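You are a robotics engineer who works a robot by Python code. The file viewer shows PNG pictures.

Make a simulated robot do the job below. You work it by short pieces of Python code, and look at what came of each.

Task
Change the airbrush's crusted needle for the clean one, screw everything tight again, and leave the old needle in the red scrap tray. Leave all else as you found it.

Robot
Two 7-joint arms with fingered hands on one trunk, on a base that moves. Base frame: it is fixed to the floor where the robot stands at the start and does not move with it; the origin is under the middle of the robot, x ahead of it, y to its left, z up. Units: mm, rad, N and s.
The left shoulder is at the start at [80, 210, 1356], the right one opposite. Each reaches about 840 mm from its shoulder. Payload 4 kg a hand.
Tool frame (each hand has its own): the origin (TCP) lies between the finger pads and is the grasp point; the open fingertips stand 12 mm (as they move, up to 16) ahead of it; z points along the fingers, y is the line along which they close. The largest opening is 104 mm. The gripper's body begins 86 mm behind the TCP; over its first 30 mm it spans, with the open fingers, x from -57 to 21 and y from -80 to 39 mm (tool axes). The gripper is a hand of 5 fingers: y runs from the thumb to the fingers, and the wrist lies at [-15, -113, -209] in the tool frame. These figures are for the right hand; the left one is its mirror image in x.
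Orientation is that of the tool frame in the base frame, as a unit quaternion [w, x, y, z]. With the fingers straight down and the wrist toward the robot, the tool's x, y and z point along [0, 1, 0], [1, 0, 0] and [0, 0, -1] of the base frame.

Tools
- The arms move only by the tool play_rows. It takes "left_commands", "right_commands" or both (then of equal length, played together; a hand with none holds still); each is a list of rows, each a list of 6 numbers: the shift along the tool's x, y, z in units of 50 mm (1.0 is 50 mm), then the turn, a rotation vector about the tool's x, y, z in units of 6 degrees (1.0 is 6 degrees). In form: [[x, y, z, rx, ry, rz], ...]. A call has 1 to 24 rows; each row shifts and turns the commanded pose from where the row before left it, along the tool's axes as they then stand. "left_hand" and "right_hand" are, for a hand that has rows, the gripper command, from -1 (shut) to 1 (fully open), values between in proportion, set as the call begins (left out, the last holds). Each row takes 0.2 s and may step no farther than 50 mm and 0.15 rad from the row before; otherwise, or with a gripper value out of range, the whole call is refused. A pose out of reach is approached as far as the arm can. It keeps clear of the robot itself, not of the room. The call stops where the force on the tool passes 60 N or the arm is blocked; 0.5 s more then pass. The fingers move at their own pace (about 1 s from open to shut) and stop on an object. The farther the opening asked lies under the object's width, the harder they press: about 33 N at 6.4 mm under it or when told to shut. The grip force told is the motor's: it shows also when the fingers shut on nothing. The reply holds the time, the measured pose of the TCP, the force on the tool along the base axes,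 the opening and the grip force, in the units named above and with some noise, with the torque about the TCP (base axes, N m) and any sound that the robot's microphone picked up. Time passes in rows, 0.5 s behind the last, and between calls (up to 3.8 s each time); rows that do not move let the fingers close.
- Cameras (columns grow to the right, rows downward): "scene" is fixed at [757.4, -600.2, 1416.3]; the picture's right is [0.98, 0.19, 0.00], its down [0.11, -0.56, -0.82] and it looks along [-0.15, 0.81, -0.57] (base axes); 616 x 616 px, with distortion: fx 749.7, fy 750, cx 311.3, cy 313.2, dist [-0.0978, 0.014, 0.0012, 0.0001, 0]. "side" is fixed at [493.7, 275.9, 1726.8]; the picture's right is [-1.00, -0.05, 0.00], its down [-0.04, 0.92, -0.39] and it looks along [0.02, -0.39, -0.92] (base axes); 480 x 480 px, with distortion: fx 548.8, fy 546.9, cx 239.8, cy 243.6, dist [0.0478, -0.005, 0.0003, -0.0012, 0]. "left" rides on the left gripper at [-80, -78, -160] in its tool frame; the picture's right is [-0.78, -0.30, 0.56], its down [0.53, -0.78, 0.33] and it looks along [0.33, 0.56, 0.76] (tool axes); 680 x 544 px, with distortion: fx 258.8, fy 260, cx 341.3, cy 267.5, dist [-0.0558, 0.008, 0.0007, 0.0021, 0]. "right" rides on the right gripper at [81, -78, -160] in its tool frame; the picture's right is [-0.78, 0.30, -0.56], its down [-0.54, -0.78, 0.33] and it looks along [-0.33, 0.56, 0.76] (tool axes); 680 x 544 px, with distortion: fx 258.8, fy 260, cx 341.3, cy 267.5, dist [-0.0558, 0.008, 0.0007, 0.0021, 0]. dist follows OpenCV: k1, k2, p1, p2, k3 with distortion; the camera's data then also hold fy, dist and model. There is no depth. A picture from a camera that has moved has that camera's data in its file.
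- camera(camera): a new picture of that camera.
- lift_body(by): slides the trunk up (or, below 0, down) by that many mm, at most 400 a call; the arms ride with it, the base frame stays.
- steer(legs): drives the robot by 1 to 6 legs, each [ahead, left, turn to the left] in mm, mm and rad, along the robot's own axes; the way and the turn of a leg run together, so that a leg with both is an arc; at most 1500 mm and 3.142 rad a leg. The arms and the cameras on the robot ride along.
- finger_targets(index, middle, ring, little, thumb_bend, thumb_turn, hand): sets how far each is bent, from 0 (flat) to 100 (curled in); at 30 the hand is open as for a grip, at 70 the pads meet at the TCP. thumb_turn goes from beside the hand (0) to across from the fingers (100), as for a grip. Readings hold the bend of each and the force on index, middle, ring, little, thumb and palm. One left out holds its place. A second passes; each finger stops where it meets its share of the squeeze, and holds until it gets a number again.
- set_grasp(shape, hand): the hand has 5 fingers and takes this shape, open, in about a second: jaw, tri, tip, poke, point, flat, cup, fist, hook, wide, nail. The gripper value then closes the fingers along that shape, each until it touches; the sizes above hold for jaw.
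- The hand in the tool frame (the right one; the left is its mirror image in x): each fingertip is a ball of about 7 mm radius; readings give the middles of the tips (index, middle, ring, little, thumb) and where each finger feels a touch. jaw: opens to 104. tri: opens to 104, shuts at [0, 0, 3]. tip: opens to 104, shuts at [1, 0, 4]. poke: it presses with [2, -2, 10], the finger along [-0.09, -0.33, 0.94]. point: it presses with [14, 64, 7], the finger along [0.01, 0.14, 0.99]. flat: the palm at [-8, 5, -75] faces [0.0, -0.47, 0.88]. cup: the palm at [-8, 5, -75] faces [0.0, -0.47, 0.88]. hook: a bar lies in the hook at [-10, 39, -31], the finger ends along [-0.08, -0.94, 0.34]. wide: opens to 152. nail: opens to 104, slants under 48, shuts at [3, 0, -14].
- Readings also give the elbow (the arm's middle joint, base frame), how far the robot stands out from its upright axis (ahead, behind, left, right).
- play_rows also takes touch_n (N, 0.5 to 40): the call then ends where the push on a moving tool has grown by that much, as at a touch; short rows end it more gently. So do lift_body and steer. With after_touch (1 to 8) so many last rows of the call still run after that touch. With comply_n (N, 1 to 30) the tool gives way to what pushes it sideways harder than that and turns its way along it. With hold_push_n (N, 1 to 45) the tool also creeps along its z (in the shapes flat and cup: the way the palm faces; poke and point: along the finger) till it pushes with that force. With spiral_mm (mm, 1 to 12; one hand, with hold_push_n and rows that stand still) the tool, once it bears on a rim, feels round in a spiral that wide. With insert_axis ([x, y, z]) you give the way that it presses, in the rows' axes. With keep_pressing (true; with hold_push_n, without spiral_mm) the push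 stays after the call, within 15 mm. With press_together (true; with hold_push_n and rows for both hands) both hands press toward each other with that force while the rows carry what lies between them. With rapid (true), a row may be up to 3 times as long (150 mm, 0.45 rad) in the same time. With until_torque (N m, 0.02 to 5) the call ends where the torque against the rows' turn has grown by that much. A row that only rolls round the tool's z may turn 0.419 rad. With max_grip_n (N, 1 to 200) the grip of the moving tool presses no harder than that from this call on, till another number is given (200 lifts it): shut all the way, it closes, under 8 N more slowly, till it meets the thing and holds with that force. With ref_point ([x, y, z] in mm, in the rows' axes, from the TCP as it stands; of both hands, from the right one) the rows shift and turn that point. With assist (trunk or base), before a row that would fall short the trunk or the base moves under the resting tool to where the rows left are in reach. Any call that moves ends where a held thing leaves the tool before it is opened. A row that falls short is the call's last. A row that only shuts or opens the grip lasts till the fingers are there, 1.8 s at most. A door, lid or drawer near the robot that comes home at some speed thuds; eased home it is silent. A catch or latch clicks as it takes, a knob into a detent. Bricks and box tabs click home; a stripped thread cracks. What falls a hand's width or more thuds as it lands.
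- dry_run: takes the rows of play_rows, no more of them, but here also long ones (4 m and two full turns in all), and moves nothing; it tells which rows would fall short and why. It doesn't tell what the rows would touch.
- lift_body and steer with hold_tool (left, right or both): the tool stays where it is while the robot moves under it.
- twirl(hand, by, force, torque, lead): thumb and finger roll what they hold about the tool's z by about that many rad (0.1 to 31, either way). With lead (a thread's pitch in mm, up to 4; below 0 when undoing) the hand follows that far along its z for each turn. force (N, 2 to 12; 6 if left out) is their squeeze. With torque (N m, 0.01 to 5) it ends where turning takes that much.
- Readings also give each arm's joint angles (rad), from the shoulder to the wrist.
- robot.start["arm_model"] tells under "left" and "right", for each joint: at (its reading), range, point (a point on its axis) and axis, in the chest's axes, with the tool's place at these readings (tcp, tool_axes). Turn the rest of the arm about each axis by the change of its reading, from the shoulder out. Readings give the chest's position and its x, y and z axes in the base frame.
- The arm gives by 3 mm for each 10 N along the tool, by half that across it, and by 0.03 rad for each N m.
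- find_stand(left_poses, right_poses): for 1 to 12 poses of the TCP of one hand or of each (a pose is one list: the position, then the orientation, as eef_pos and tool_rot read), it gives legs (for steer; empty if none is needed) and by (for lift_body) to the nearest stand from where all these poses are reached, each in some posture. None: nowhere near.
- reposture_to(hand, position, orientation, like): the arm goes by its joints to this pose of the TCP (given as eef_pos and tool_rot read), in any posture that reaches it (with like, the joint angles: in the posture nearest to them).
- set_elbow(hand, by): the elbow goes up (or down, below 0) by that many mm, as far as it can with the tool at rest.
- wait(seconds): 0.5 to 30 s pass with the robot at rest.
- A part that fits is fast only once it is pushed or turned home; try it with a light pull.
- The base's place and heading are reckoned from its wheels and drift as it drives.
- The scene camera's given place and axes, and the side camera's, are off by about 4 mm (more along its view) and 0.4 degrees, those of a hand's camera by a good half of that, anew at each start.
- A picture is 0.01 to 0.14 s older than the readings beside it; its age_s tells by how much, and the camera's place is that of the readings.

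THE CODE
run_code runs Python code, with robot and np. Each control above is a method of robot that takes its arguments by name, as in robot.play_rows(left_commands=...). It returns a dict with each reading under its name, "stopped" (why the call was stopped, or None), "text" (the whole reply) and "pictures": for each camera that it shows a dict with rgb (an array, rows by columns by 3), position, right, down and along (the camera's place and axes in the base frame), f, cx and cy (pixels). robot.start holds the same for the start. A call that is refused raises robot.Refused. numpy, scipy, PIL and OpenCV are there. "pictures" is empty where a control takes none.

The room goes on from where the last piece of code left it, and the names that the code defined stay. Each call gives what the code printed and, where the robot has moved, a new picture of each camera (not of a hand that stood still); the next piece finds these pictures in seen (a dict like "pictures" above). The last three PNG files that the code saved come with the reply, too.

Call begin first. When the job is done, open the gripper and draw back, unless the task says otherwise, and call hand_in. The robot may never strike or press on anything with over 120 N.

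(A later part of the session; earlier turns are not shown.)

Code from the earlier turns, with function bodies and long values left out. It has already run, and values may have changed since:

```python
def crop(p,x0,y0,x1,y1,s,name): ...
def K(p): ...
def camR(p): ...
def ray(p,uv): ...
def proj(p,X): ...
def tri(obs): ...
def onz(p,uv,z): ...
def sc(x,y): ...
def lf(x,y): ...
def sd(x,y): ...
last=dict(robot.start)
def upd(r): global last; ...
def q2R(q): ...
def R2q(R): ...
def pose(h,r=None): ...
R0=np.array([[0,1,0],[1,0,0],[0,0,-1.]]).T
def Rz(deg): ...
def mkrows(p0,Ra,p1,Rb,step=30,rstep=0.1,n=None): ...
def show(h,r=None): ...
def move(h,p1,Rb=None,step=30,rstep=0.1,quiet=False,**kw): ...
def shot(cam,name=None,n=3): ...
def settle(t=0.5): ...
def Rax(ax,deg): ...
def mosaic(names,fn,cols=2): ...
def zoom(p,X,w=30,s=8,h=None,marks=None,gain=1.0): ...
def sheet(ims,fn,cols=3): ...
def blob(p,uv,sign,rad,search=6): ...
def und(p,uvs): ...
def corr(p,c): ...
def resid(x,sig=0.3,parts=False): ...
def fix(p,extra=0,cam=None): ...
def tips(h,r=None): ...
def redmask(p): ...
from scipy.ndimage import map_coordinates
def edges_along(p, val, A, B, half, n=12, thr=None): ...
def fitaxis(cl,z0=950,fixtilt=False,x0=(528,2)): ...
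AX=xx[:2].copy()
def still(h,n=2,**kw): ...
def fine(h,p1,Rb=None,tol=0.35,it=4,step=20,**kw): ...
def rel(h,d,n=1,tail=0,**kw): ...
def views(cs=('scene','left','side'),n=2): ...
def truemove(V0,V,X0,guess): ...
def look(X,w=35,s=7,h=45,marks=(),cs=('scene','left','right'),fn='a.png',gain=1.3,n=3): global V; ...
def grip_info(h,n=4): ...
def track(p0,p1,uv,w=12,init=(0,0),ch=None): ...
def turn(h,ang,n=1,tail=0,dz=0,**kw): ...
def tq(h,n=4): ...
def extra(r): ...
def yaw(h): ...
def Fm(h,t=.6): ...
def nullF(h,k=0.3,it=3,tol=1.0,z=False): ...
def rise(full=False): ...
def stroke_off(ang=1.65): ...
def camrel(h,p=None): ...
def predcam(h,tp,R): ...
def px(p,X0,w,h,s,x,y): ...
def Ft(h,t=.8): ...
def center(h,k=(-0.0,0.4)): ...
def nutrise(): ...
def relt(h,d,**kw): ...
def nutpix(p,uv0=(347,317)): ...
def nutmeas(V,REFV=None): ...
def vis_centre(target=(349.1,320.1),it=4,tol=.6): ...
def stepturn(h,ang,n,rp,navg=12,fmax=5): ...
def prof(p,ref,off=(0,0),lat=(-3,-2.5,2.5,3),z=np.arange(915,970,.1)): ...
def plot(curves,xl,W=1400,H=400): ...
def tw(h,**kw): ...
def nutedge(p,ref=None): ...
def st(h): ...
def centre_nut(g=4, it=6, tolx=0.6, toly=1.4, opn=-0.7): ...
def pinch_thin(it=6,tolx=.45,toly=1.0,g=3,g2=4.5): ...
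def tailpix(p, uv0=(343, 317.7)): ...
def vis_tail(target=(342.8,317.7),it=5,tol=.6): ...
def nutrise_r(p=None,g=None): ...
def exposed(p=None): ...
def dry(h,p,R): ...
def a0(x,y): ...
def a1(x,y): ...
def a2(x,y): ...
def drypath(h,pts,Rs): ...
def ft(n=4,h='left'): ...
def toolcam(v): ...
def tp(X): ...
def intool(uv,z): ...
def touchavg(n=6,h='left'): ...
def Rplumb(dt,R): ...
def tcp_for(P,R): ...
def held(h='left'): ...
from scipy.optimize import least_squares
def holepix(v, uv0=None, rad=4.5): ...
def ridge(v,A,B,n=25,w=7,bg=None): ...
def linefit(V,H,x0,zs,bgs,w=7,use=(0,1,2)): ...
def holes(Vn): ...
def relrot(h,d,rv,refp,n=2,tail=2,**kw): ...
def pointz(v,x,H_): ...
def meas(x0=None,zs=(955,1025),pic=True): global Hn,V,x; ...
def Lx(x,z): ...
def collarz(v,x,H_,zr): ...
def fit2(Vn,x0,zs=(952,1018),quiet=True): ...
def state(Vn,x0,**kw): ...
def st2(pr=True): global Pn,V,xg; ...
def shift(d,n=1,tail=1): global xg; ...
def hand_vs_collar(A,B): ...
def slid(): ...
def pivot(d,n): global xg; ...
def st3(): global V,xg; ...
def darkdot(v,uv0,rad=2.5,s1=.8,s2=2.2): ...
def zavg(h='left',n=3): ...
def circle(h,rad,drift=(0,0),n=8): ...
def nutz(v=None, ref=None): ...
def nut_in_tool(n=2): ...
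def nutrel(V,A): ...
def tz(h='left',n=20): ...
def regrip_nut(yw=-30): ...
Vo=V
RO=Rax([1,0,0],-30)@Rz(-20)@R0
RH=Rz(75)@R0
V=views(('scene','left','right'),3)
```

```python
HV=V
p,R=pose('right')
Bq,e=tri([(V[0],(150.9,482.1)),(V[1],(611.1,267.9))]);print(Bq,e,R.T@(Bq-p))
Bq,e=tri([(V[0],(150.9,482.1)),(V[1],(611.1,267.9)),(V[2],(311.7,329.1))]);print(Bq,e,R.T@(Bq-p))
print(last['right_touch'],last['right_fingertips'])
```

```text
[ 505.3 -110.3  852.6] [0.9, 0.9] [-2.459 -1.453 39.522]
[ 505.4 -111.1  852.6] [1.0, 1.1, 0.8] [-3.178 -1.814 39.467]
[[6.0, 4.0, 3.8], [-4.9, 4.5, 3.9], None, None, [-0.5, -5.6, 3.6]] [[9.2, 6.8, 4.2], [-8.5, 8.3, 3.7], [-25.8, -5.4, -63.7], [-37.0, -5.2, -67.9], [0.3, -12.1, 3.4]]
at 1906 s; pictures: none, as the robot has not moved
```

```python
def redv(v):
    f=v['rgbf'];return f[...,0]-1.0*f[...,1]-0*f[...,2], f[...,1]
def sil(v,A,B,srange,side,rad=6.5,n=14):
    # outline points of the red handle, on one side, from the green channel
    A=np.array(A,float);d=(np.array(B)-A);d/=np.linalg.norm(d);g=v['rgbf'][...,1];pts=[]
    for s in np.linspace(*srange,n):
        X=A+d*s;nn=np.cross(d,X-v['position']);nn*=side/np.linalg.norm(nn)
        t=np.arange(rad-4.5,rad+4.5,.05);U=proj(v,X+t[:,None]*nn);q=map_coordinates(g,[U[:,1],U[:,0]],order=1)
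        from scipy.ndimage import gaussian_filter1d as g1
        dq=np.gradient(g1(q,6));i=dq[8:-8].argmax()+8
        if q[max(0,i-40):i].min()<45 and dq[i]>.25: pts.append(U[i])
    return np.array(pts)
def cylfit(obs,A0,d0,nuis=True):
    # obs: (view, side, pts); returns point, direction, radius
    e1=np.cross(d0,[1,0,0]);e1/=np.linalg.norm(e1);e2=np.cross(d0,e1);cams=sorted({o[0]['cam'] for o in obs})
    RS=[(o[0]['position'],np.array([ray(o[0],u)[1] for u in o[2]]),o[1],cams.index(o[0]['cam'])) for o in obs if len(o[2])]
    def un(x): d=d0+x[2]*e1+x[3]*e2;return A0+x[0]*e1+x[1]*e2,d/np.linalg.norm(d)
    def f(x):
        A,d=un(x);out=[]
        for o,D,sd,k in RS:
            c=np.cross(d,D);c/=np.linalg.norm(c,axis=1)[:,None];out.append(c@(o-A)-sd*x[4]+x[5+k])
        return np.r_[np.concatenate(out),x[5:]*(.15 if nuis else 30)]
    s=least_squares(f,np.r_[0,0,0,0,6.5,np.zeros(len(cams))],loss='cauchy',f_scale=.2,x_scale=np.r_[1,1,.02,.02,1,np.ones(len(cams))])
    return (*un(s.x),s.x[4],s.x[5:].round(2),np.median(abs(s.fun)).round(2))
A=p+R@[.3,1.2,3.8];B=p+R@[-2.8,-1.6,39.5]
obs=[];ims=[]
for v,rr in zip(HV,({1:(2,33),-1:(2,33)},{1:(5,33),-1:(5,33)},{1:(-14,33),-1:(-14,33)})):
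    o=[(v,sd,sil(v,A,B,rr[sd],sd,n=20)) for sd in(1,-1)];obs+=o
    ims.append(zoom(v,p+R@[0,0,12],34,6,34,gain=1.5,marks=[u for a in o for u in a[2]]))
sheet(ims,'a.png',3)
d0=(B-A)/np.linalg.norm(B-A)
Af,df,rad,nu,res=cylfit(obs,A,d0);print(R.T@(Af-p),R.T@df,np.degrees((R.T@df)[:2]),rad,nu,res)
```

```text
[-4.231  2.852  3.536] [-0.022 -0.062  0.998] [-1.235 -3.527] 6.854338016075278 [-2.76 -0.28  2.82] 0.09
at 1906 s; pictures: a.png
```

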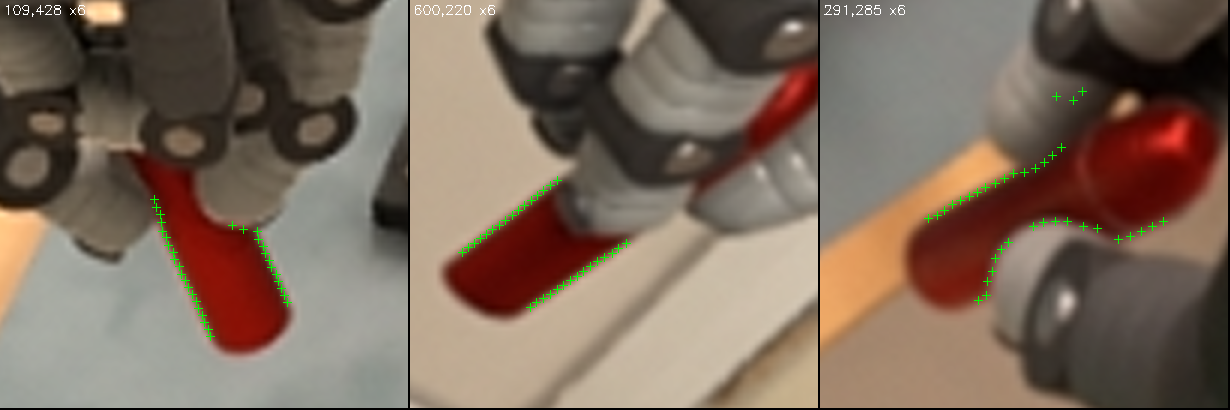

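```python
DH=np.array([-.03,-.065,1]);DH/=np.linalg.norm(DH)
RH=Rplumb(DH,Rz(60)@R0)
move('right',[515,-135,925],Rplumb(DH,Rz(45)@R0),step=8,rstep=.04)
move('right',[625,-90,925],RH,step=10,rstep=.04)
move('right',[628,-45,852],RH,step=8,rstep=.04);settle(.5)
print(last['right_finger forces'],last['right_touch'])
V=look(pose('right')[0]+[0,0,-20],36,5,40,gain=1.4)
```

```text
right t 1907.4 pos [ 514.6 -137.1  925.5] rot [ 3.08 -2.91 45.16] F [-0.7, 0.8, 0.4] open 4.2 grip 5.1 stopped None
right t 1910.6 pos [625.2 -87.6 923.8] rot [ 3.48 -2.46 59.56] F [1.2, -0.7, 0.8] open 4.2 grip 4.6 stopped None
right t 1913.4 pos [628.8 -48.1 853.1] rot [ 3.65 -2.29 60.07] F [0.3, -0.4, 0.0] open 4.2 grip 5.0 stopped None
[4.1, 3.4, 0.1, 0.0, 4.9, 0.1] [[6.5, 3.9, 3.5], [-5.3, 3.6, 3.9], None, None, [0.0, -7.4, 3.1]]
at 1914 s; pictures: scene, right, side, a.png
```

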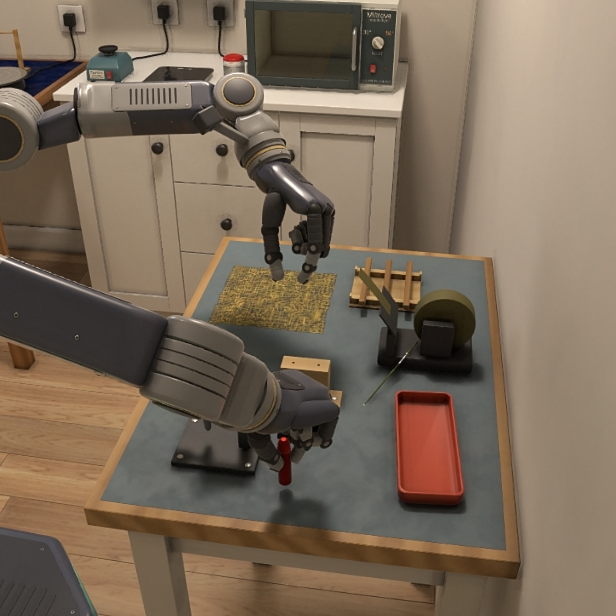

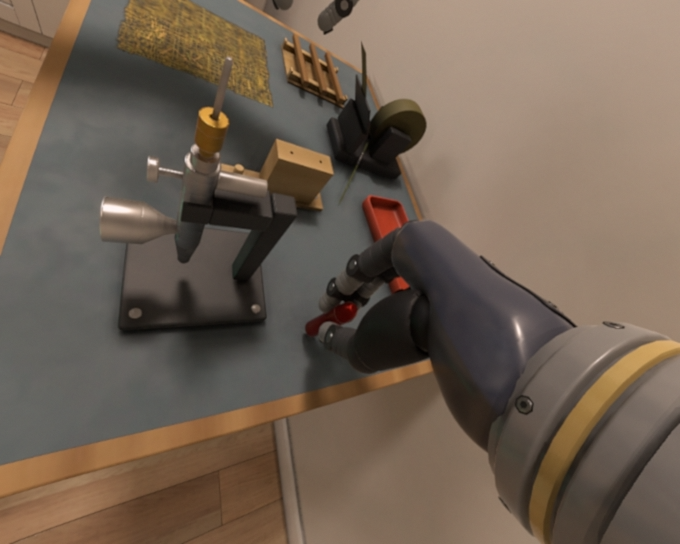

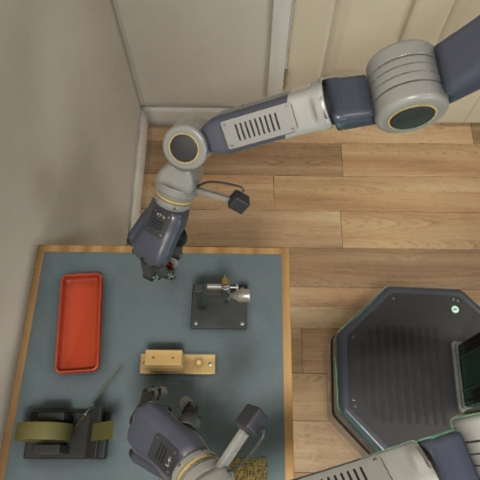

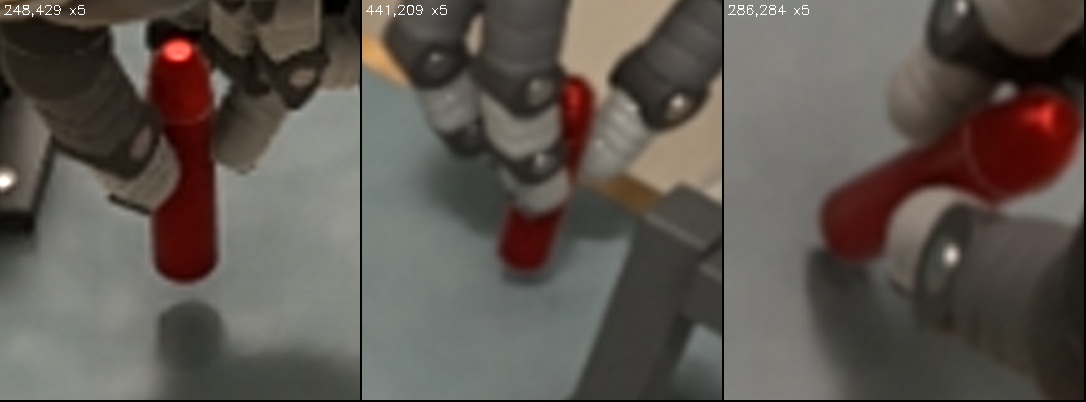

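```python
def hfit(V,rngs,draw=True):
    p,R=V[0]['poseR'];A=p+R@[.3,1.2,3.8];d=R@DH;out=None
    offs=[np.zeros(2)]*len(V)
    for it in range(2):
        obs=[];ims=[]
        for k,(v,rr) in enumerate(zip(V,rngs)):
            v2=dict(v);v2['cx']=v['cx']+offs[k][0];v2['cy']=v['cy']+offs[k][1]
            if it==0:
                # centre on the red blob near the mouth
                f=v['rgbf'];m=np.clip((f[...,0]-2.2*f[...,1])/(f[...,0]+10),0,1)>.25
                u=proj(v,A+d*27);t=proj(v,A+d*30)-u;t/=np.linalg.norm(t);nn=np.array([-t[1],t[0]]);yy,xx=np.nonzero(m);q=np.c_[xx,yy]-u
                sel=(abs(q@t)<2)&(abs(q@nn)<14)
                if sel.sum()>5: offs[k]=nn*((q[sel]@nn).max()+(q[sel]@nn).min())/2
                v2['cx']=v['cx']+offs[k][0];v2['cy']=v['cy']+offs[k][1]
            o=[(v2,sd,np.vstack([np.zeros((0,2))]+[sil(v2,A,A+d,r_,sd,n=12).reshape(-1,2) for r_ in rr[sd]])) for sd in(1,-1)];obs+=o
            ims.append(zoom(v,p+R@[0,0,12],30,6,34,gain=1.5,marks=[u for a in o for u in a[2]]))
        Af,df,rad,nu,res=cylfit(obs,A,d);A,d=Af,df
    if draw: sheet(ims,'a.png',len(V))
    print('lean base deg',np.degrees(d[:2]).round(1),'tool',np.degrees((R.T@d)[:2]).round(1),'rad',round(rad,2),nu,res,np.round(offs,1).tolist());return A,d
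A,d=hfit(V,[{1:[(-16,32)],-1:[(-16,32)]},{1:[(16,32)],-1:[(16,32)]},{1:[(8,33)],-1:[(8,33)]}])
```

```text
lean base deg [-0.1  1. ] tool [-1.3 -2.8] rad 6.6 [ 2.54 11.39  0.05] 0.21 [[-0.2, 0.0], [-0.7, -0.2], [0.3, 0.6]]
at 1914 s; pictures: a.png
```

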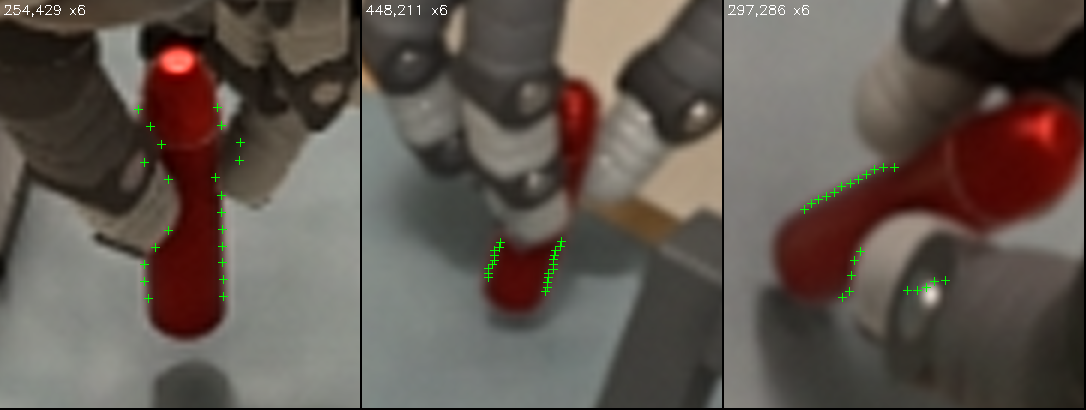

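```python
def dirfrom(V,pairs):
    N=[np.cross(ray(v,a)[1],ray(v,b)[1]) for v,(a,b) in zip(V,pairs)];N=np.array([n/np.linalg.norm(n) for n in N])
    print('each cam lean deg',np.degrees(np.arcsin(N[:,2])).round(1),'normals',N[:,:2].round(2).tolist())
    s=np.linalg.lstsq(N[:,:2],N[:,2],rcond=None)[0];print('mouth leans toward (deg)',np.degrees(s).round(1));return s
def zp(x,y,x0,y0,s,col=0): return (x0+(x-col)/s-.5,y0+y/s-.5)
s=dirfrom(V,[(zp(179,85,254,429,6),zp(186,315,254,429,6)),(zp(575,100,448,211,6,362),zp(517,293,448,211,6,362)),(zp(1030,152,297,286,6,724),zp(816,258,297,286,6,724))])
```

```text
each cam lean deg [-0.3  0.2  0.2] normals [[-0.97, -0.23], [0.89, 0.46], [-0.34, 0.94]]
mouth leans toward (deg) [0.2 0.2]
at 1914 s; pictures: none, as the robot has not moved
```

```python
r=rel('right',[0,0,-8],4,1,touch_n=2)
for i in range(8):
    rel('right',[0,0,-1],1,0);f=Fm('right',.8);print(pose('right')[0],f.round(2))
    if f[2]>.6: break
HP=zavg('right');print(HP)
for i in range(3):
    f=Fm('right',1.)
    if np.linalg.norm(f[:2])<.35: break
    rel('right',np.r_[np.clip(.3*f[:2],-.5,.5),0])
print(f)
HD0=views(('scene','left','right'),2)
still('right',6,right_hand=-1,max_grip_n=3);print(last['right_finger forces'])
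still('right',10,right_hand=-0.8,max_grip_n=3);print(last['right_finger forces'],last['right_opening'])
still('right',10,right_hand=-0.55,max_grip_n=3);print(last['right_finger forces'],last['right_opening'],last['right_fingertips'])
HD1=look(HP+[0,0,-12],30,6,34,gain=1.5);print(pose('right')[0])
```

```text
[629.9 -47.2 844.7] [ 0.2  -0.02  0.02]
[629.2 -47.5 842.3] [ 0.31  0.1  -0.25]
[629.7 -48.9 841.7] [-0.33  0.08 -0.03]
[629.  -48.3 841.1] [-0.23  0.01  0.05]
[627.6 -48.4 841.7] [ 0.18  0.03 -0.23]
[627.4 -48.1 839.3] [-0.09  0.01  0.92]
[627.4 -48.1 839.3]
[-0.16  0.12  0.93]
[3.2, 3.2, 0.0, 0.0, 3.8, 0.1]
[0.0, 0.1, 0.1, 0.0, 0.0, 0.0] 8.7
[0.1, 0.0, 0.0, 0.0, 0.0, 0.0] 21.0 [[7.7, 18.6, 4.4], [-9.1, 18.9, 3.6], [-24.2, -6.4, -55.1], [-36.8, -7.4, -61.7], [-0.1, -19.3, 2.5]]
[628.7 -47.2 840.1]
at 1932 s; pictures: scene, right, side, a.png
```

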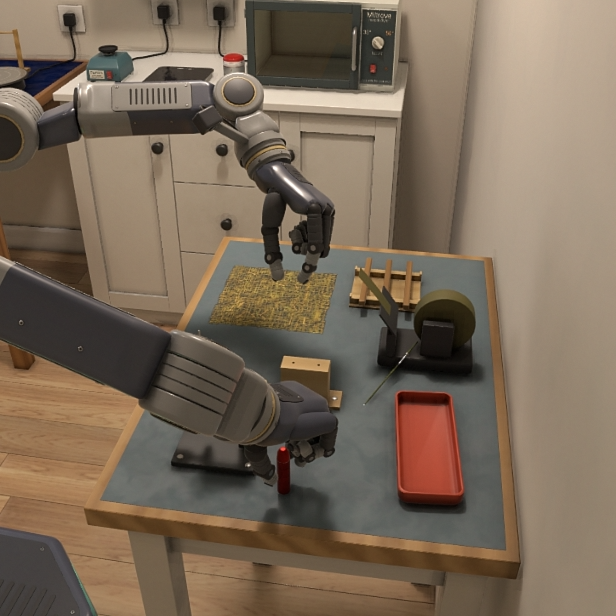

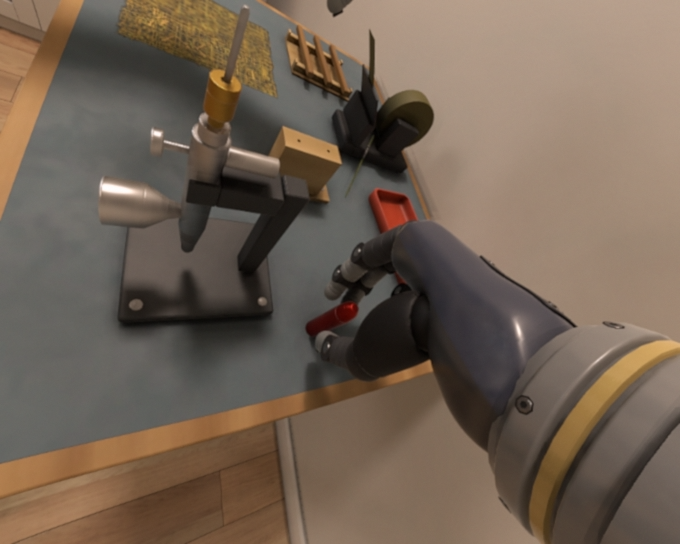

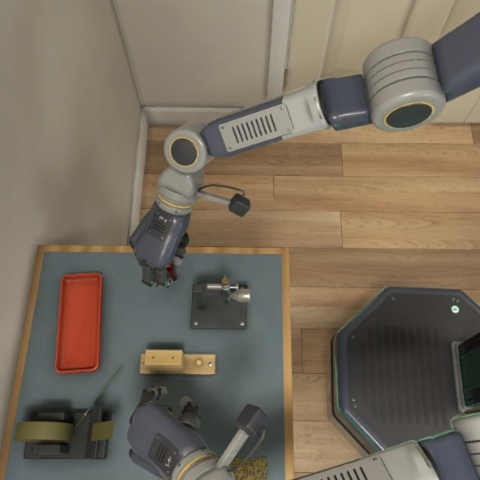

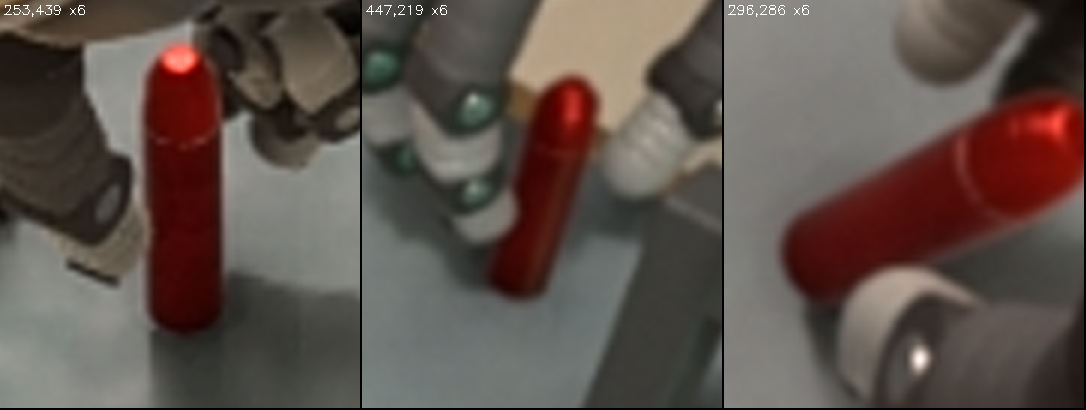

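```python
HPOSE=(pose('right')[0].copy(),pose('right')[1].copy())
still('right',5,right_hand=-0.4,max_grip_n=3)
r=rel('right',[0,0,50],10,1,touch_n=2.5);show('right')
move('right',[610,-50,1000],Rz(70)@R0,step=15,rstep=.06)
still('right',2,max_grip_n=200)
upd(robot.set_grasp(shape='tip',hand='right'));still('right',8,right_hand=-0.6,max_grip_n=200);still('right',1,max_grip_n=4)
move('left',[540,200,960],RO,step=15)
RR=Rz(75)@R0
move('right',[529.5,4,1000],RR,step=15,rstep=.06);settle(.5)
move('right',[529.5,4,975],RR,step=8,touch_n=2.5);settle(.5)
V=look([AX[0],AX[1],955],28,6,30,gain=1.4,marks=[[AX[0],AX[1],965.3],pose('right')[0]+RR@[.8,-.5,10]])
```

```text
right t 1936.5 pos [626.5 -47.8 888.4] rot [ 3.65 -2.29 60.18] F [0.0, 0.0, -0.4] open 28.0 grip 0.0 stopped None
right t 1938.9 pos [ 611.1  -49.3 1002. ] rot [-0.26 -0.26 70.08] F [0.3, 0.3, -0.1] open 28.2 grip 0.1 stopped None
left t 1945.6 pos [538.  196.7 959.6] rot [-29.41  -5.35 -19.28] F [0.5, 0.0, 0.1] open 19.8 grip 0.0 stopped None
right t 1947.4 pos [529.    4.4 998.1] rot [ 0.09 -0.09 75.05] F [-0.8, -0.6, -0.4] open 22.2 grip 0.0 stopped None
right t 1949.2 pos [529.3   2.7 974.7] rot [-0.17  0.35 75.18] F [0.5, -0.1, 0.0] open 22.2 grip 0.0 stopped None
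at 1950 s; pictures: scene, right, left, side, a.png
```

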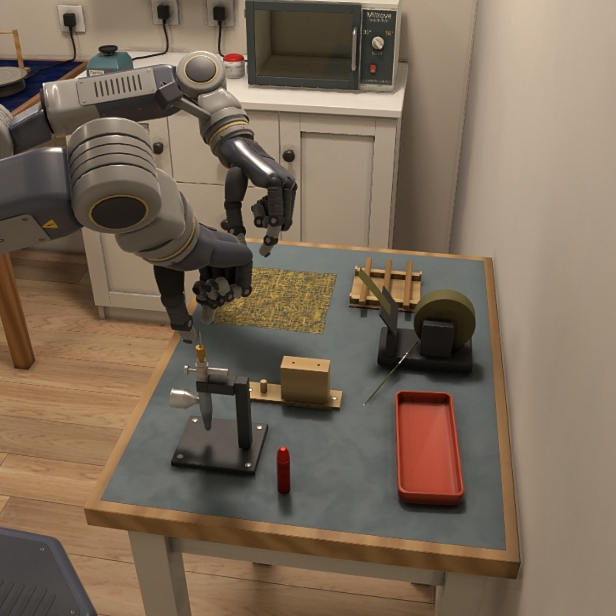

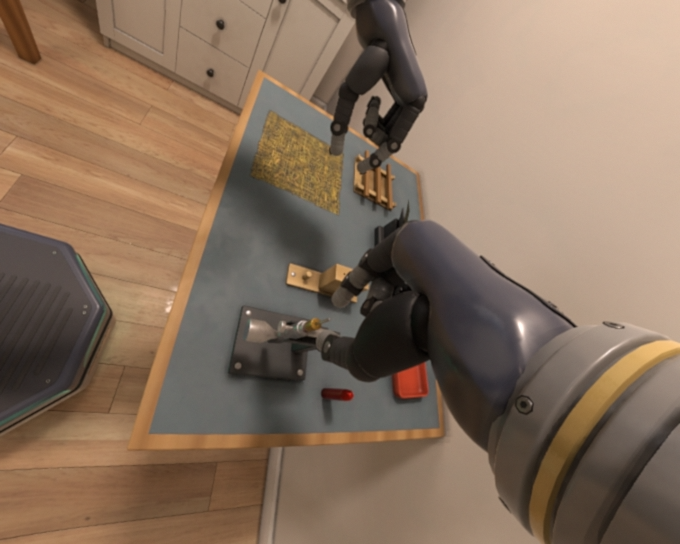

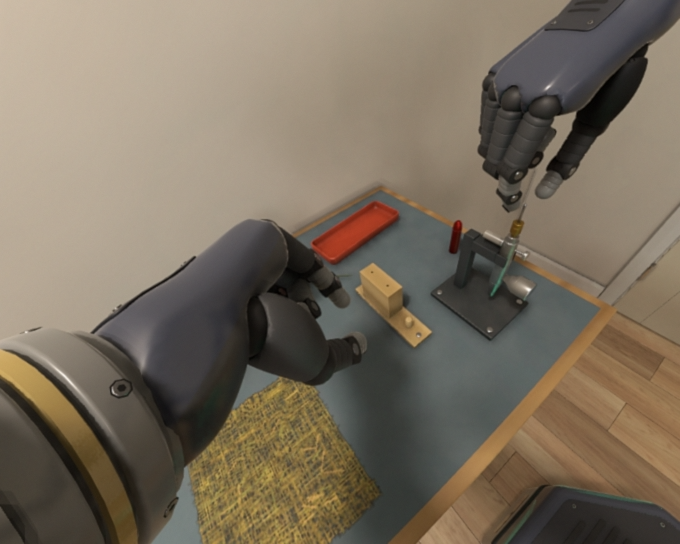

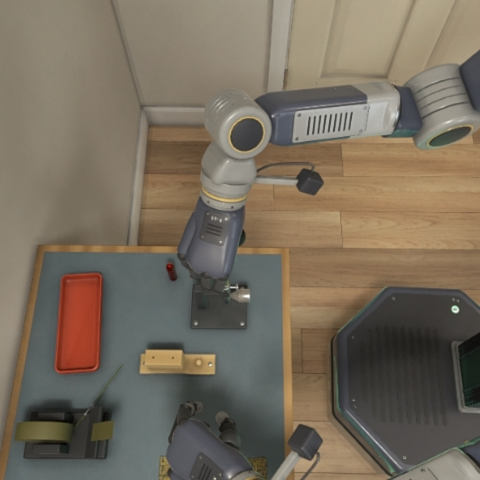

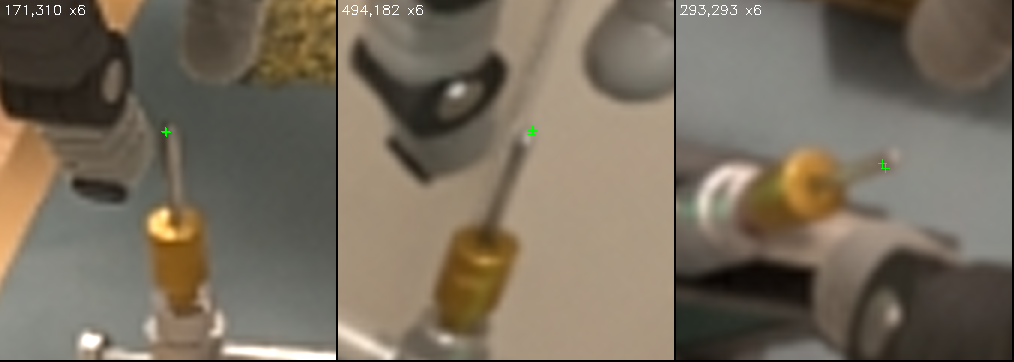

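```python
JR=np.array([[-1.055,.408,-.721],[-.623,-1.192,.248]])
r=rel('right',[.6,1,941.5-pose('right')[0][2]],10,2,touch_n=2.5);show('right')
def centre_r(g=4,it=7,tolx=.45,toly=1.0,opn=-0.7):
    for i in range(it):
        u=nutpix(shot('right',n=2),(335,319))
        still('right',8,right_hand=-1,max_grip_n=g);f=Ft('right',1.5);t=last.get('right_touch')
        print(' pix',u.round(2),'F',f.round(2),'ff',last['right_finger forces'][0],last['right_finger forces'][4],'touch',t and (t[0],t[4]),pose('right')[0])
        if t and t[0] and t[4] and abs(f[0])<tolx and abs(f[1])<toly: return u
        still('right',4,right_hand=opn,max_grip_n=g)
        relt('right',(np.clip(-.6*f[0],-1.5,1.5),np.clip(.3*f[1],-1.2,1.2),0),tail=1)
    raise RuntimeError('not centred')
V=views(('scene','left','right'),2);u=nutpix(V[2],(335,319));p,R=pose('right')
X=R.T@(onz(V[2],u,940.)-p);print(u,X)
T=tips('right')
sheet([zoom(v,[AX[0],AX[1],942],26,7,26,gain=1.5,marks=[T[0],T[4]]) for v in V],'a.png',3)
```

```text
right t 1952.3 pos [530.4   3.  942.3] rot [-0.26  0.26 75.18] F [-1.2, -1.1, 0.4] open 22.2 grip 0.1 stopped None
[331.268 318.731] [ 1.054 -1.092  2.306]
at 1952 s; pictures: scene, right, side, a.png
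```

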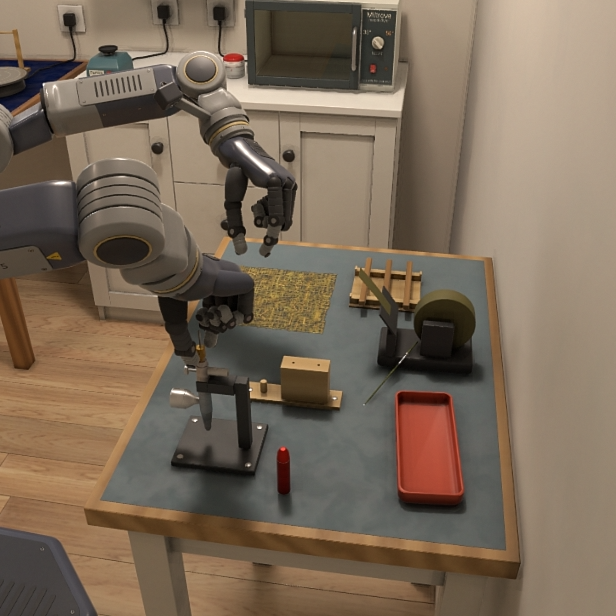

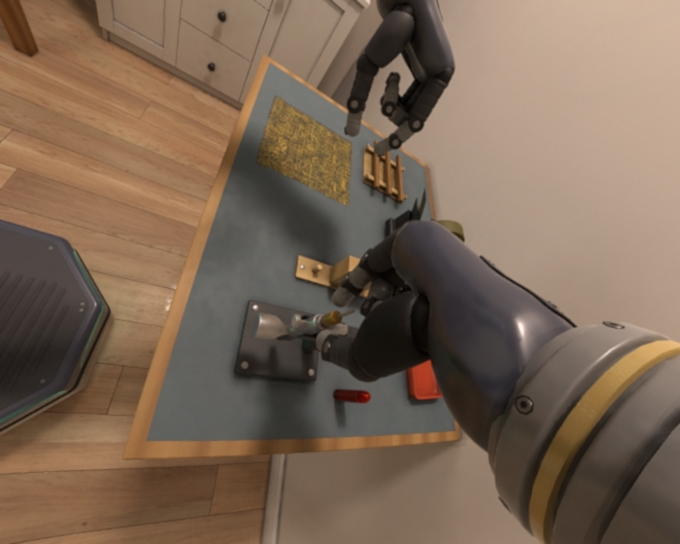

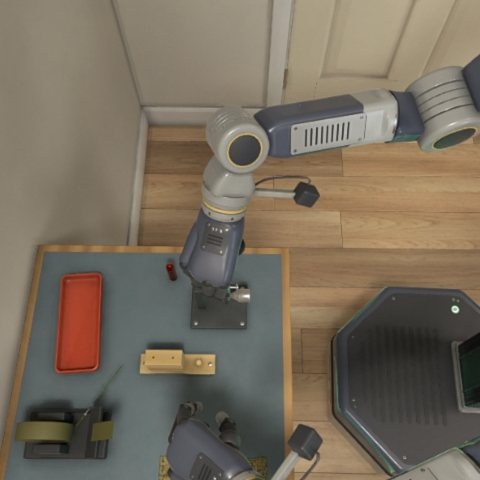

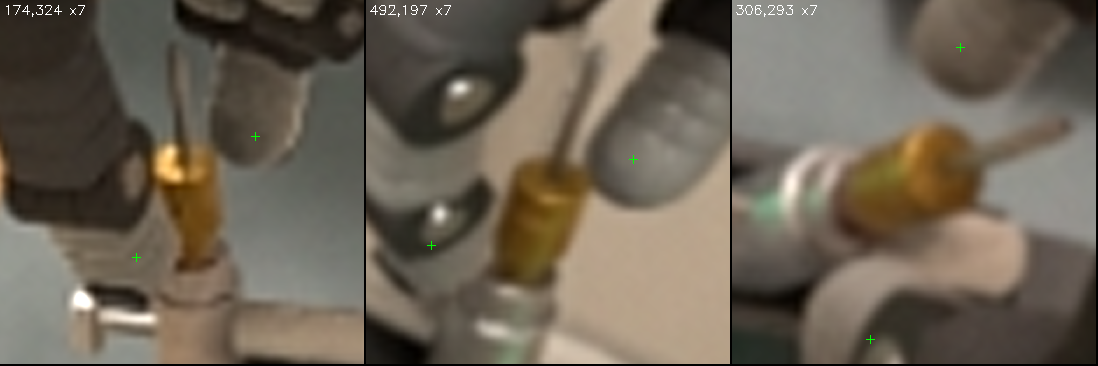

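```python
rel('right',[0,0,-.6],1,1)
UR=centre_r()
RPR=[.8,-.5,0]
T0,_,_=tz('right',30)
still('right',8,right_hand=-1,max_grip_n=10);T,F_,ff=tz('right')
for i in range(5):
    turn('right',np.radians(5),2,ref_point=RPR);T,F_,ff=tz('right')
    if np.linalg.norm(F_[:2])>3.5 or ff[4]<3: print('stop');break
```

```text
pix [331.35 318.66] F [ 0.03 -0.63  0.  ] ff 3.6 3.9 touch ([0.3, 4.9, 4.0], [0.8, -4.3, 2.6]) [530.4   2.7 942.4]
yaw 75.2 Tz 0.008 +- 0.003 F [-0.2 -0.3  0. ] ff [3.5 0.  3.9] tips [[1.5, 9.9, 3.6], [0.2, -11.5, 2.7]] []
yaw 75.2 Tz 0.019 +- 0.004 F [-0.3 -1.  -0.1] ff [ 9.   0.  10.1] tips [[1.5, 9.9, 3.6], [-0.5, -10.3, 2.7]] []
yaw 70.1 Tz 0.034 +- 0.004 F [-0.1 -1.8 -0.4] ff [ 8.9  0.  10.8] tips [[1.5, 9.9, 3.6], [-0.5, -10.3, 2.7]] []
yaw 64.9 Tz -0.021 +- 0.005 F [ 4.7 -1.8 -0.4] ff [ 7.8  0.  11.4] tips [[1.2, 7.9, 4.4], [2.1, -8.9, 3.0]] []
stop
at 1988 s; pictures: scene, right, side
```

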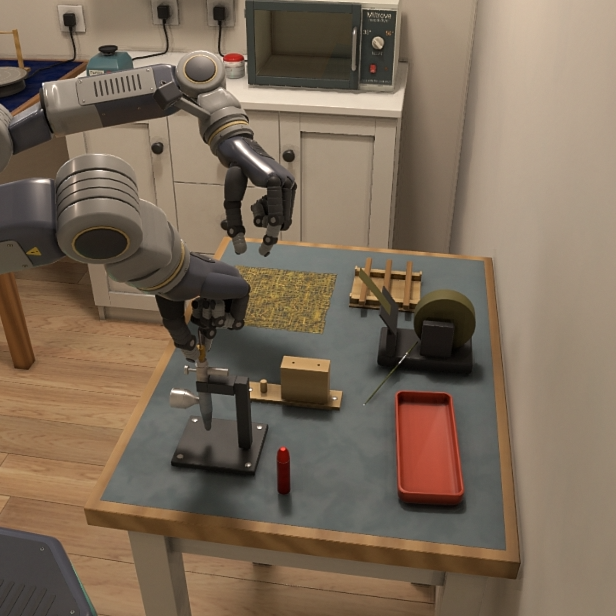

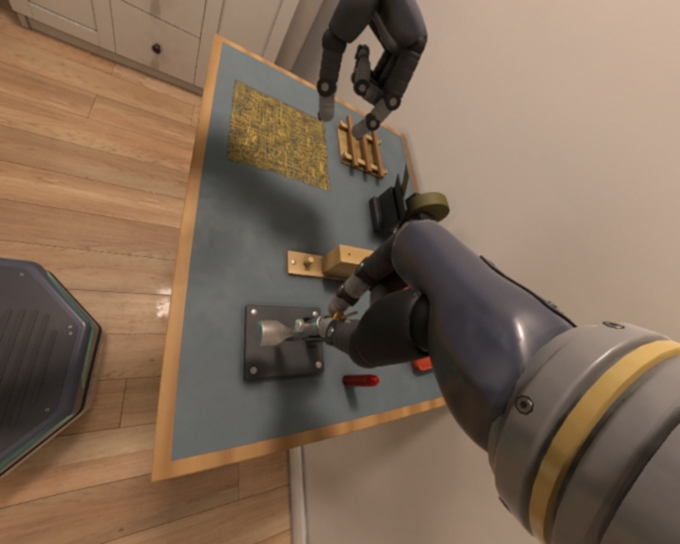

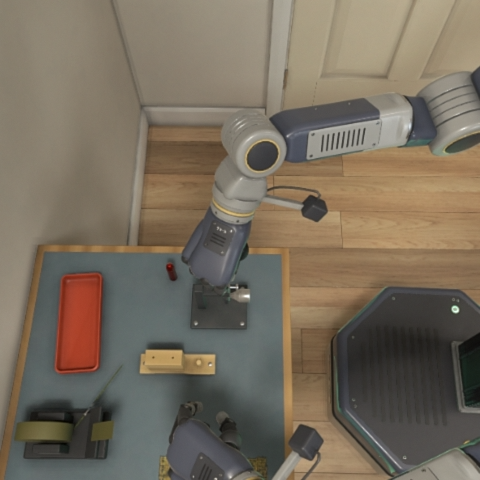

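```python
def vis_r(target,it=5,tol=.5):
    for i in range(it):
        u=nutpix(shot('right',n=2),(333,319));d=np.linalg.solve(JR[:,:2],u-np.array(target));print(' vis',u.round(2),d.round(2),pose('right')[0])
        if np.linalg.norm(d)<tol: break
        relt('right',np.r_[np.clip(d,-3,3)*.7,0],tail=2)
still('right',6,right_hand=-0.66,max_grip_n=4)
turn('right',-np.radians(70-yaw('right')),2,1,ref_point=RPR)
vis_r(UR);centre_r()
still('right',4,right_hand=-0.72,max_grip_n=4);still('right',1,max_grip_n=200)
NR0=views(('scene','left','right'),3)
r=tw('right',by=1.5,force=12)
NR1=views(('scene','left','right'),3);print(nutpix(NR1[2],(333,319)),Ft('right'))
sheet([zoom(v,[AX[0],AX[1],942],20,8,20,gain=1.5) for v in NR0+NR1],'a.png',3)
```

```text
vis [332.61 319.16] [-1.13  0.17] [528.4   4.2 942.1]
 vis [332.06 318.62] [-0.55  0.32] [530.6   3.4 941.7]
 vis [331.42 319.34] [-0.24 -0.44] [530.6   3.8 942.1]
 vis [330.92 318.4 ] [0.41 0.  ] [530.2   4.5 942.3]
 pix [330.92 318.38] F [-0.6  -0.32 -0.07] ff 4.3 4.6 touch ([0.8, 3.0, 3.9], [0.3, -5.2, 3.0]) [530.3   4.4 942.3]
 pix [332.29 316.92] F [-0.02  0.41 -0.04] ff 5.1 5.0 touch ([0.1, 5.1, 4.7], [-0.1, -4.8, 3.1]) [530.2   2.9 940.9]
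{'by': 1.5, 'force': 12} t 2013.7 [530.2   2.8 941.1] yaw 69.9 open 13.6 ff [0.0, 0.0, 0.1, 0.1, 0.1, 0.1] ['fingers rolled: 0.995', 'strokes: 2', 'stopped: it turns too hard, or the strokes slip, at about 0.07 N m']
[331.472 317.526] [-0.137 -0.024  0.02 ]
at 2014 s; pictures: scene, right, side, a.png
```

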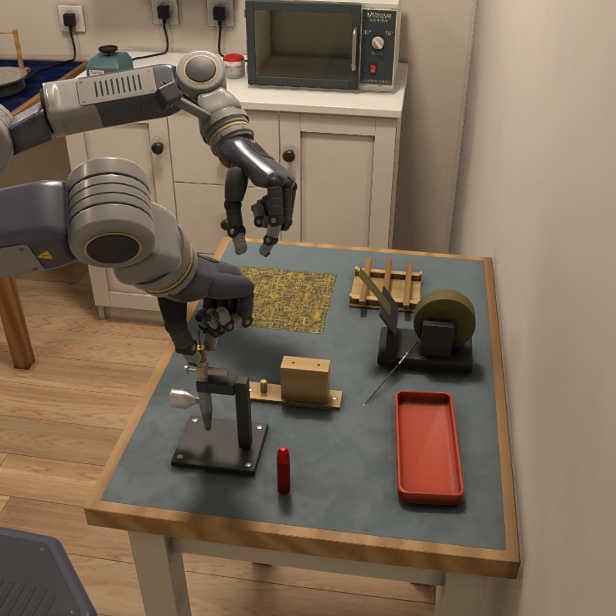

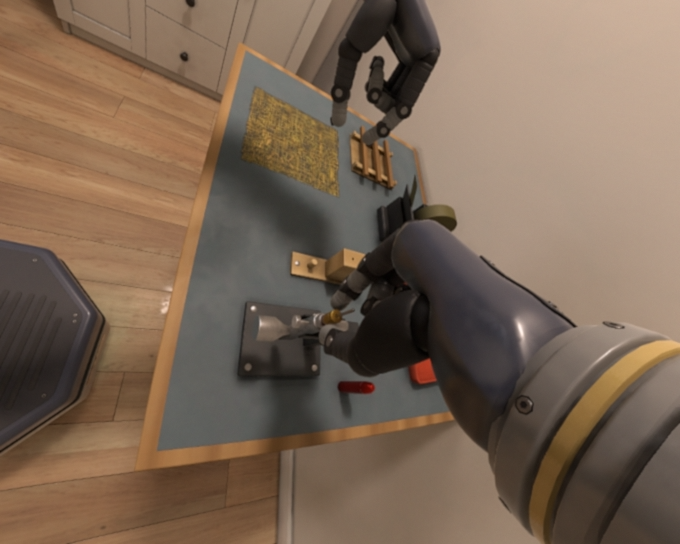

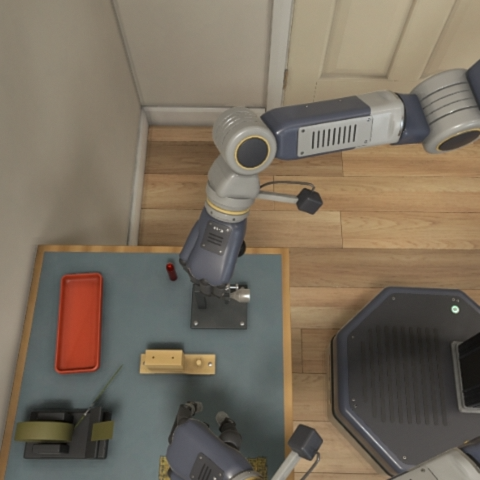

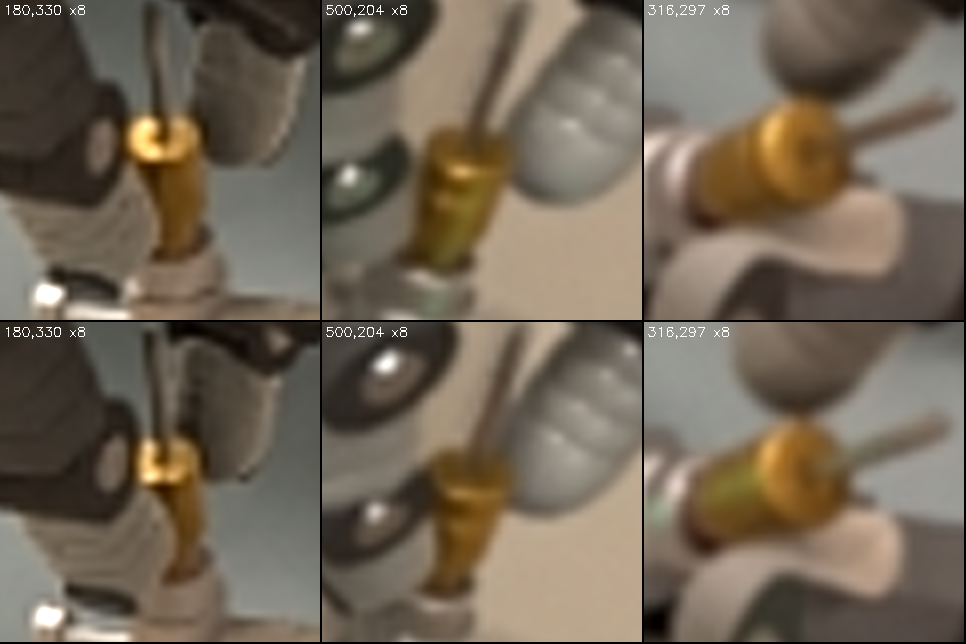

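```python
r=tw('right',by=1.5,force=12)
print(nutpix(shot('right',n=2),(333,319)))
vis_r((331.8,317.6),tol=.6)
r=tw('right',by=1.0,force=12,torque=0.08)
NR2=views(('scene','left','right'),3);print(nutpix(NR2[2],(333,319)),Ft('right'))
sheet([zoom(v,[AX[0],AX[1],942],24,7,24,gain=1.5) for v in NR2],'a.png',3)
```

```text
{'by': 1.5, 'force': 12} t 2021.7 [530.3   2.8 940.8] yaw 69.9 open 10.8 ff [0.1, 0.1, 0.0, 0.1, 0.0, 0.0] ['fingers rolled: 0.942', 'strokes: 2', 'stopped: it turns too hard, or the strokes slip, at about 0.09 N m']
[332.125 316.892]
 vis [332.1  316.93] [-0.05  0.59] [530.3   2.8 940.8]
{'by': 1.0, 'force': 12, 'torque': 0.08} t 2065.9 [519.8   0.3 940.6] yaw 90.1 open 24.8 ff [0.1, 2.8, 0.0, 0.1, 0.0, 0.0] ['fingers rolled: 0.75', 'strokes: 2', 'stopped: it turns too hard, or the strokes slip, at about 0.05 N m']
[342.328 319.592] [-0.328 -0.887 -2.771]
at 2067 s; pictures: scene, right, side, a.png
```

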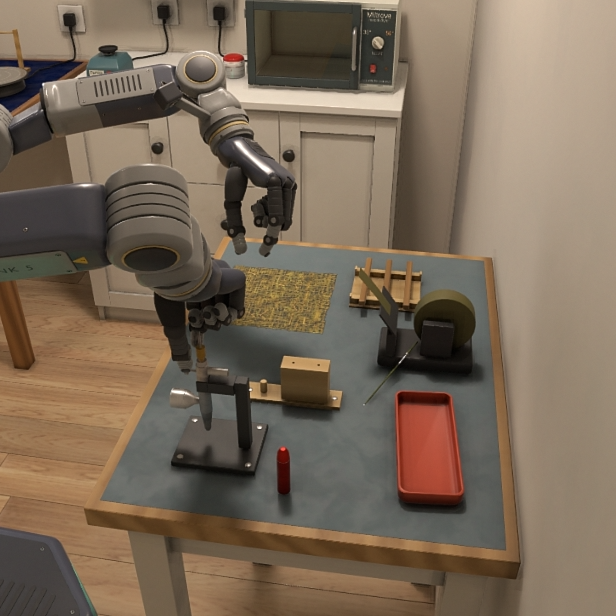

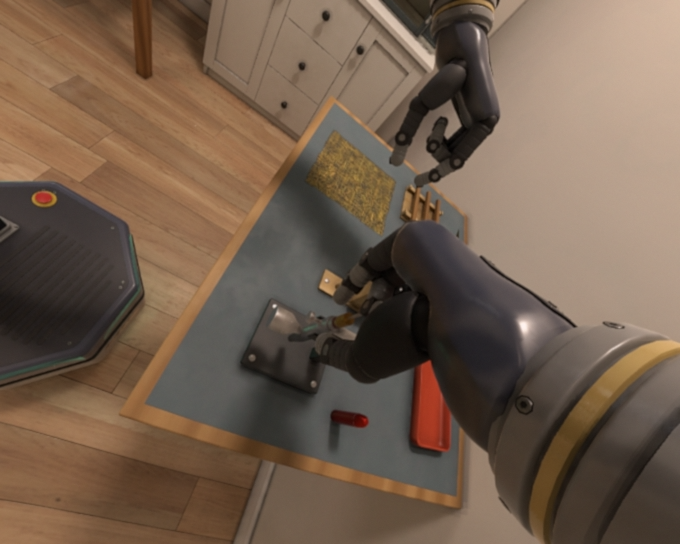

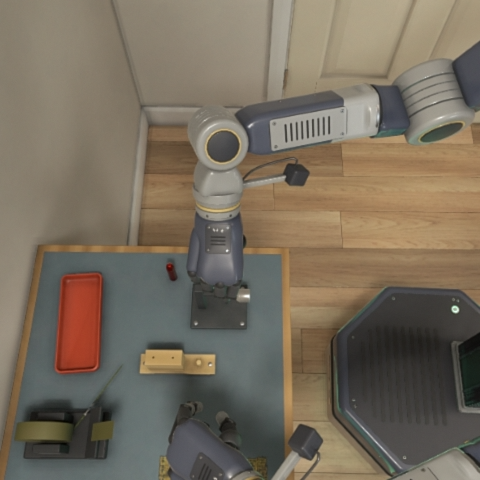

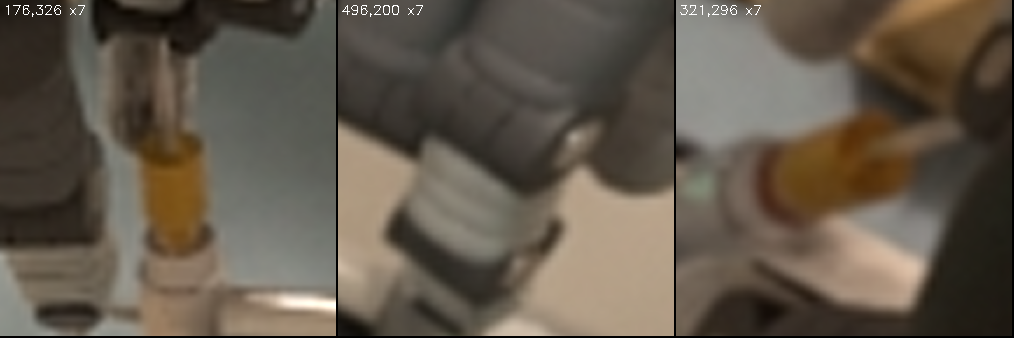

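```python
r=rel('right',[0,0,8],3,1);print(Ft('right'),last['right_finger forces'])
r=rel('right',[0,0,35],7,1,touch_n=2.5)
still('right',3,right_hand=-0.6,max_grip_n=4)
RR=Rz(70)@R0
move('right',[530.2,3.2,984],RR,step=5,rstep=.06);settle(.5)
p=pose('right')[0];r=rel('right',np.array([530.2,3.2,941.2])-p,10,2,touch_n=2.5);show('right')
vis_r((331.8,317.6),tol=.6);centre_r()
still('right',4,right_hand=-0.72,max_grip_n=4);still('right',1,max_grip_n=200)
for i in range(2):
    r=tw('right',by=2.0,force=12);print(nutpix(shot('right',n=2),(333,319)))
NR3=views(('scene','left','right'),3)
sheet([zoom(v,[AX[0],AX[1],945],24,7,24,gain=1.5) for v in NR3],'a.png',3)
```

```text
[-0.112  0.32   0.056] [0.0, 0.0, 0.1, 0.0, 0.0, 0.0]
right t 2072.9 pos [530.6   3.5 985.1] rot [ 0.09  0.26 70.19] F [0.6, -0.3, 0.1] open 18.3 grip 0.0 stopped None
right t 2075.9 pos [529.2   3.3 941.3] rot [-0.09  0.09 70.44] F [0.7, -0.2, -0.4] open 18.3 grip 0.0 stopped None
 vis [332.85 318.04] [-0.94  0.12] [529.2   3.3 941.3]
 vis [331.88 318.42] [-0.28 -0.54] [531.2   3.2 940.8]
 vis [331.32 317.36] [ 0.44 -0.03] [530.3   3.2 941.1]
 pix [331.34 317.37] F [0.33 1.55 0.06] ff 4.9 3.4 touch ([0.2, 5.1, 4.6], [0.8, -5.5, 2.7]) [530.    3.4 940.6]
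 pix [332.25 316.67] F [ 0.17  0.39 -0.56] ff 4.8 4.2 touch ([0.6, 5.4, 4.4], [0.7, -4.2, 3.4]) [530.    3.2 941. ]
{'by': 2.0, 'force': 12} t 2099.0 [529.4   2.4 939.9] yaw 70.4 open 10.3 ff [0.0, 0.0, 0.1, 0.1, 0.0, 0.0] ['fingers rolled: 2.129', 'strokes: 3']
[332.294 316.397]
{'by': 2.0, 'force': 12} t 2106.0 [529.7   2.7 939.5] yaw 70.4 open 11.5 ff [0.0, 0.0, 0.0, 0.1, 0.0, 0.0] ['fingers rolled: 1.658', 'strokes: 2', 'stopped: it turns too hard, or the strokes slip, at about 0.08 N m']
[332.606 316.787]
at 2106 s; pictures: scene, right, side, a.png
```

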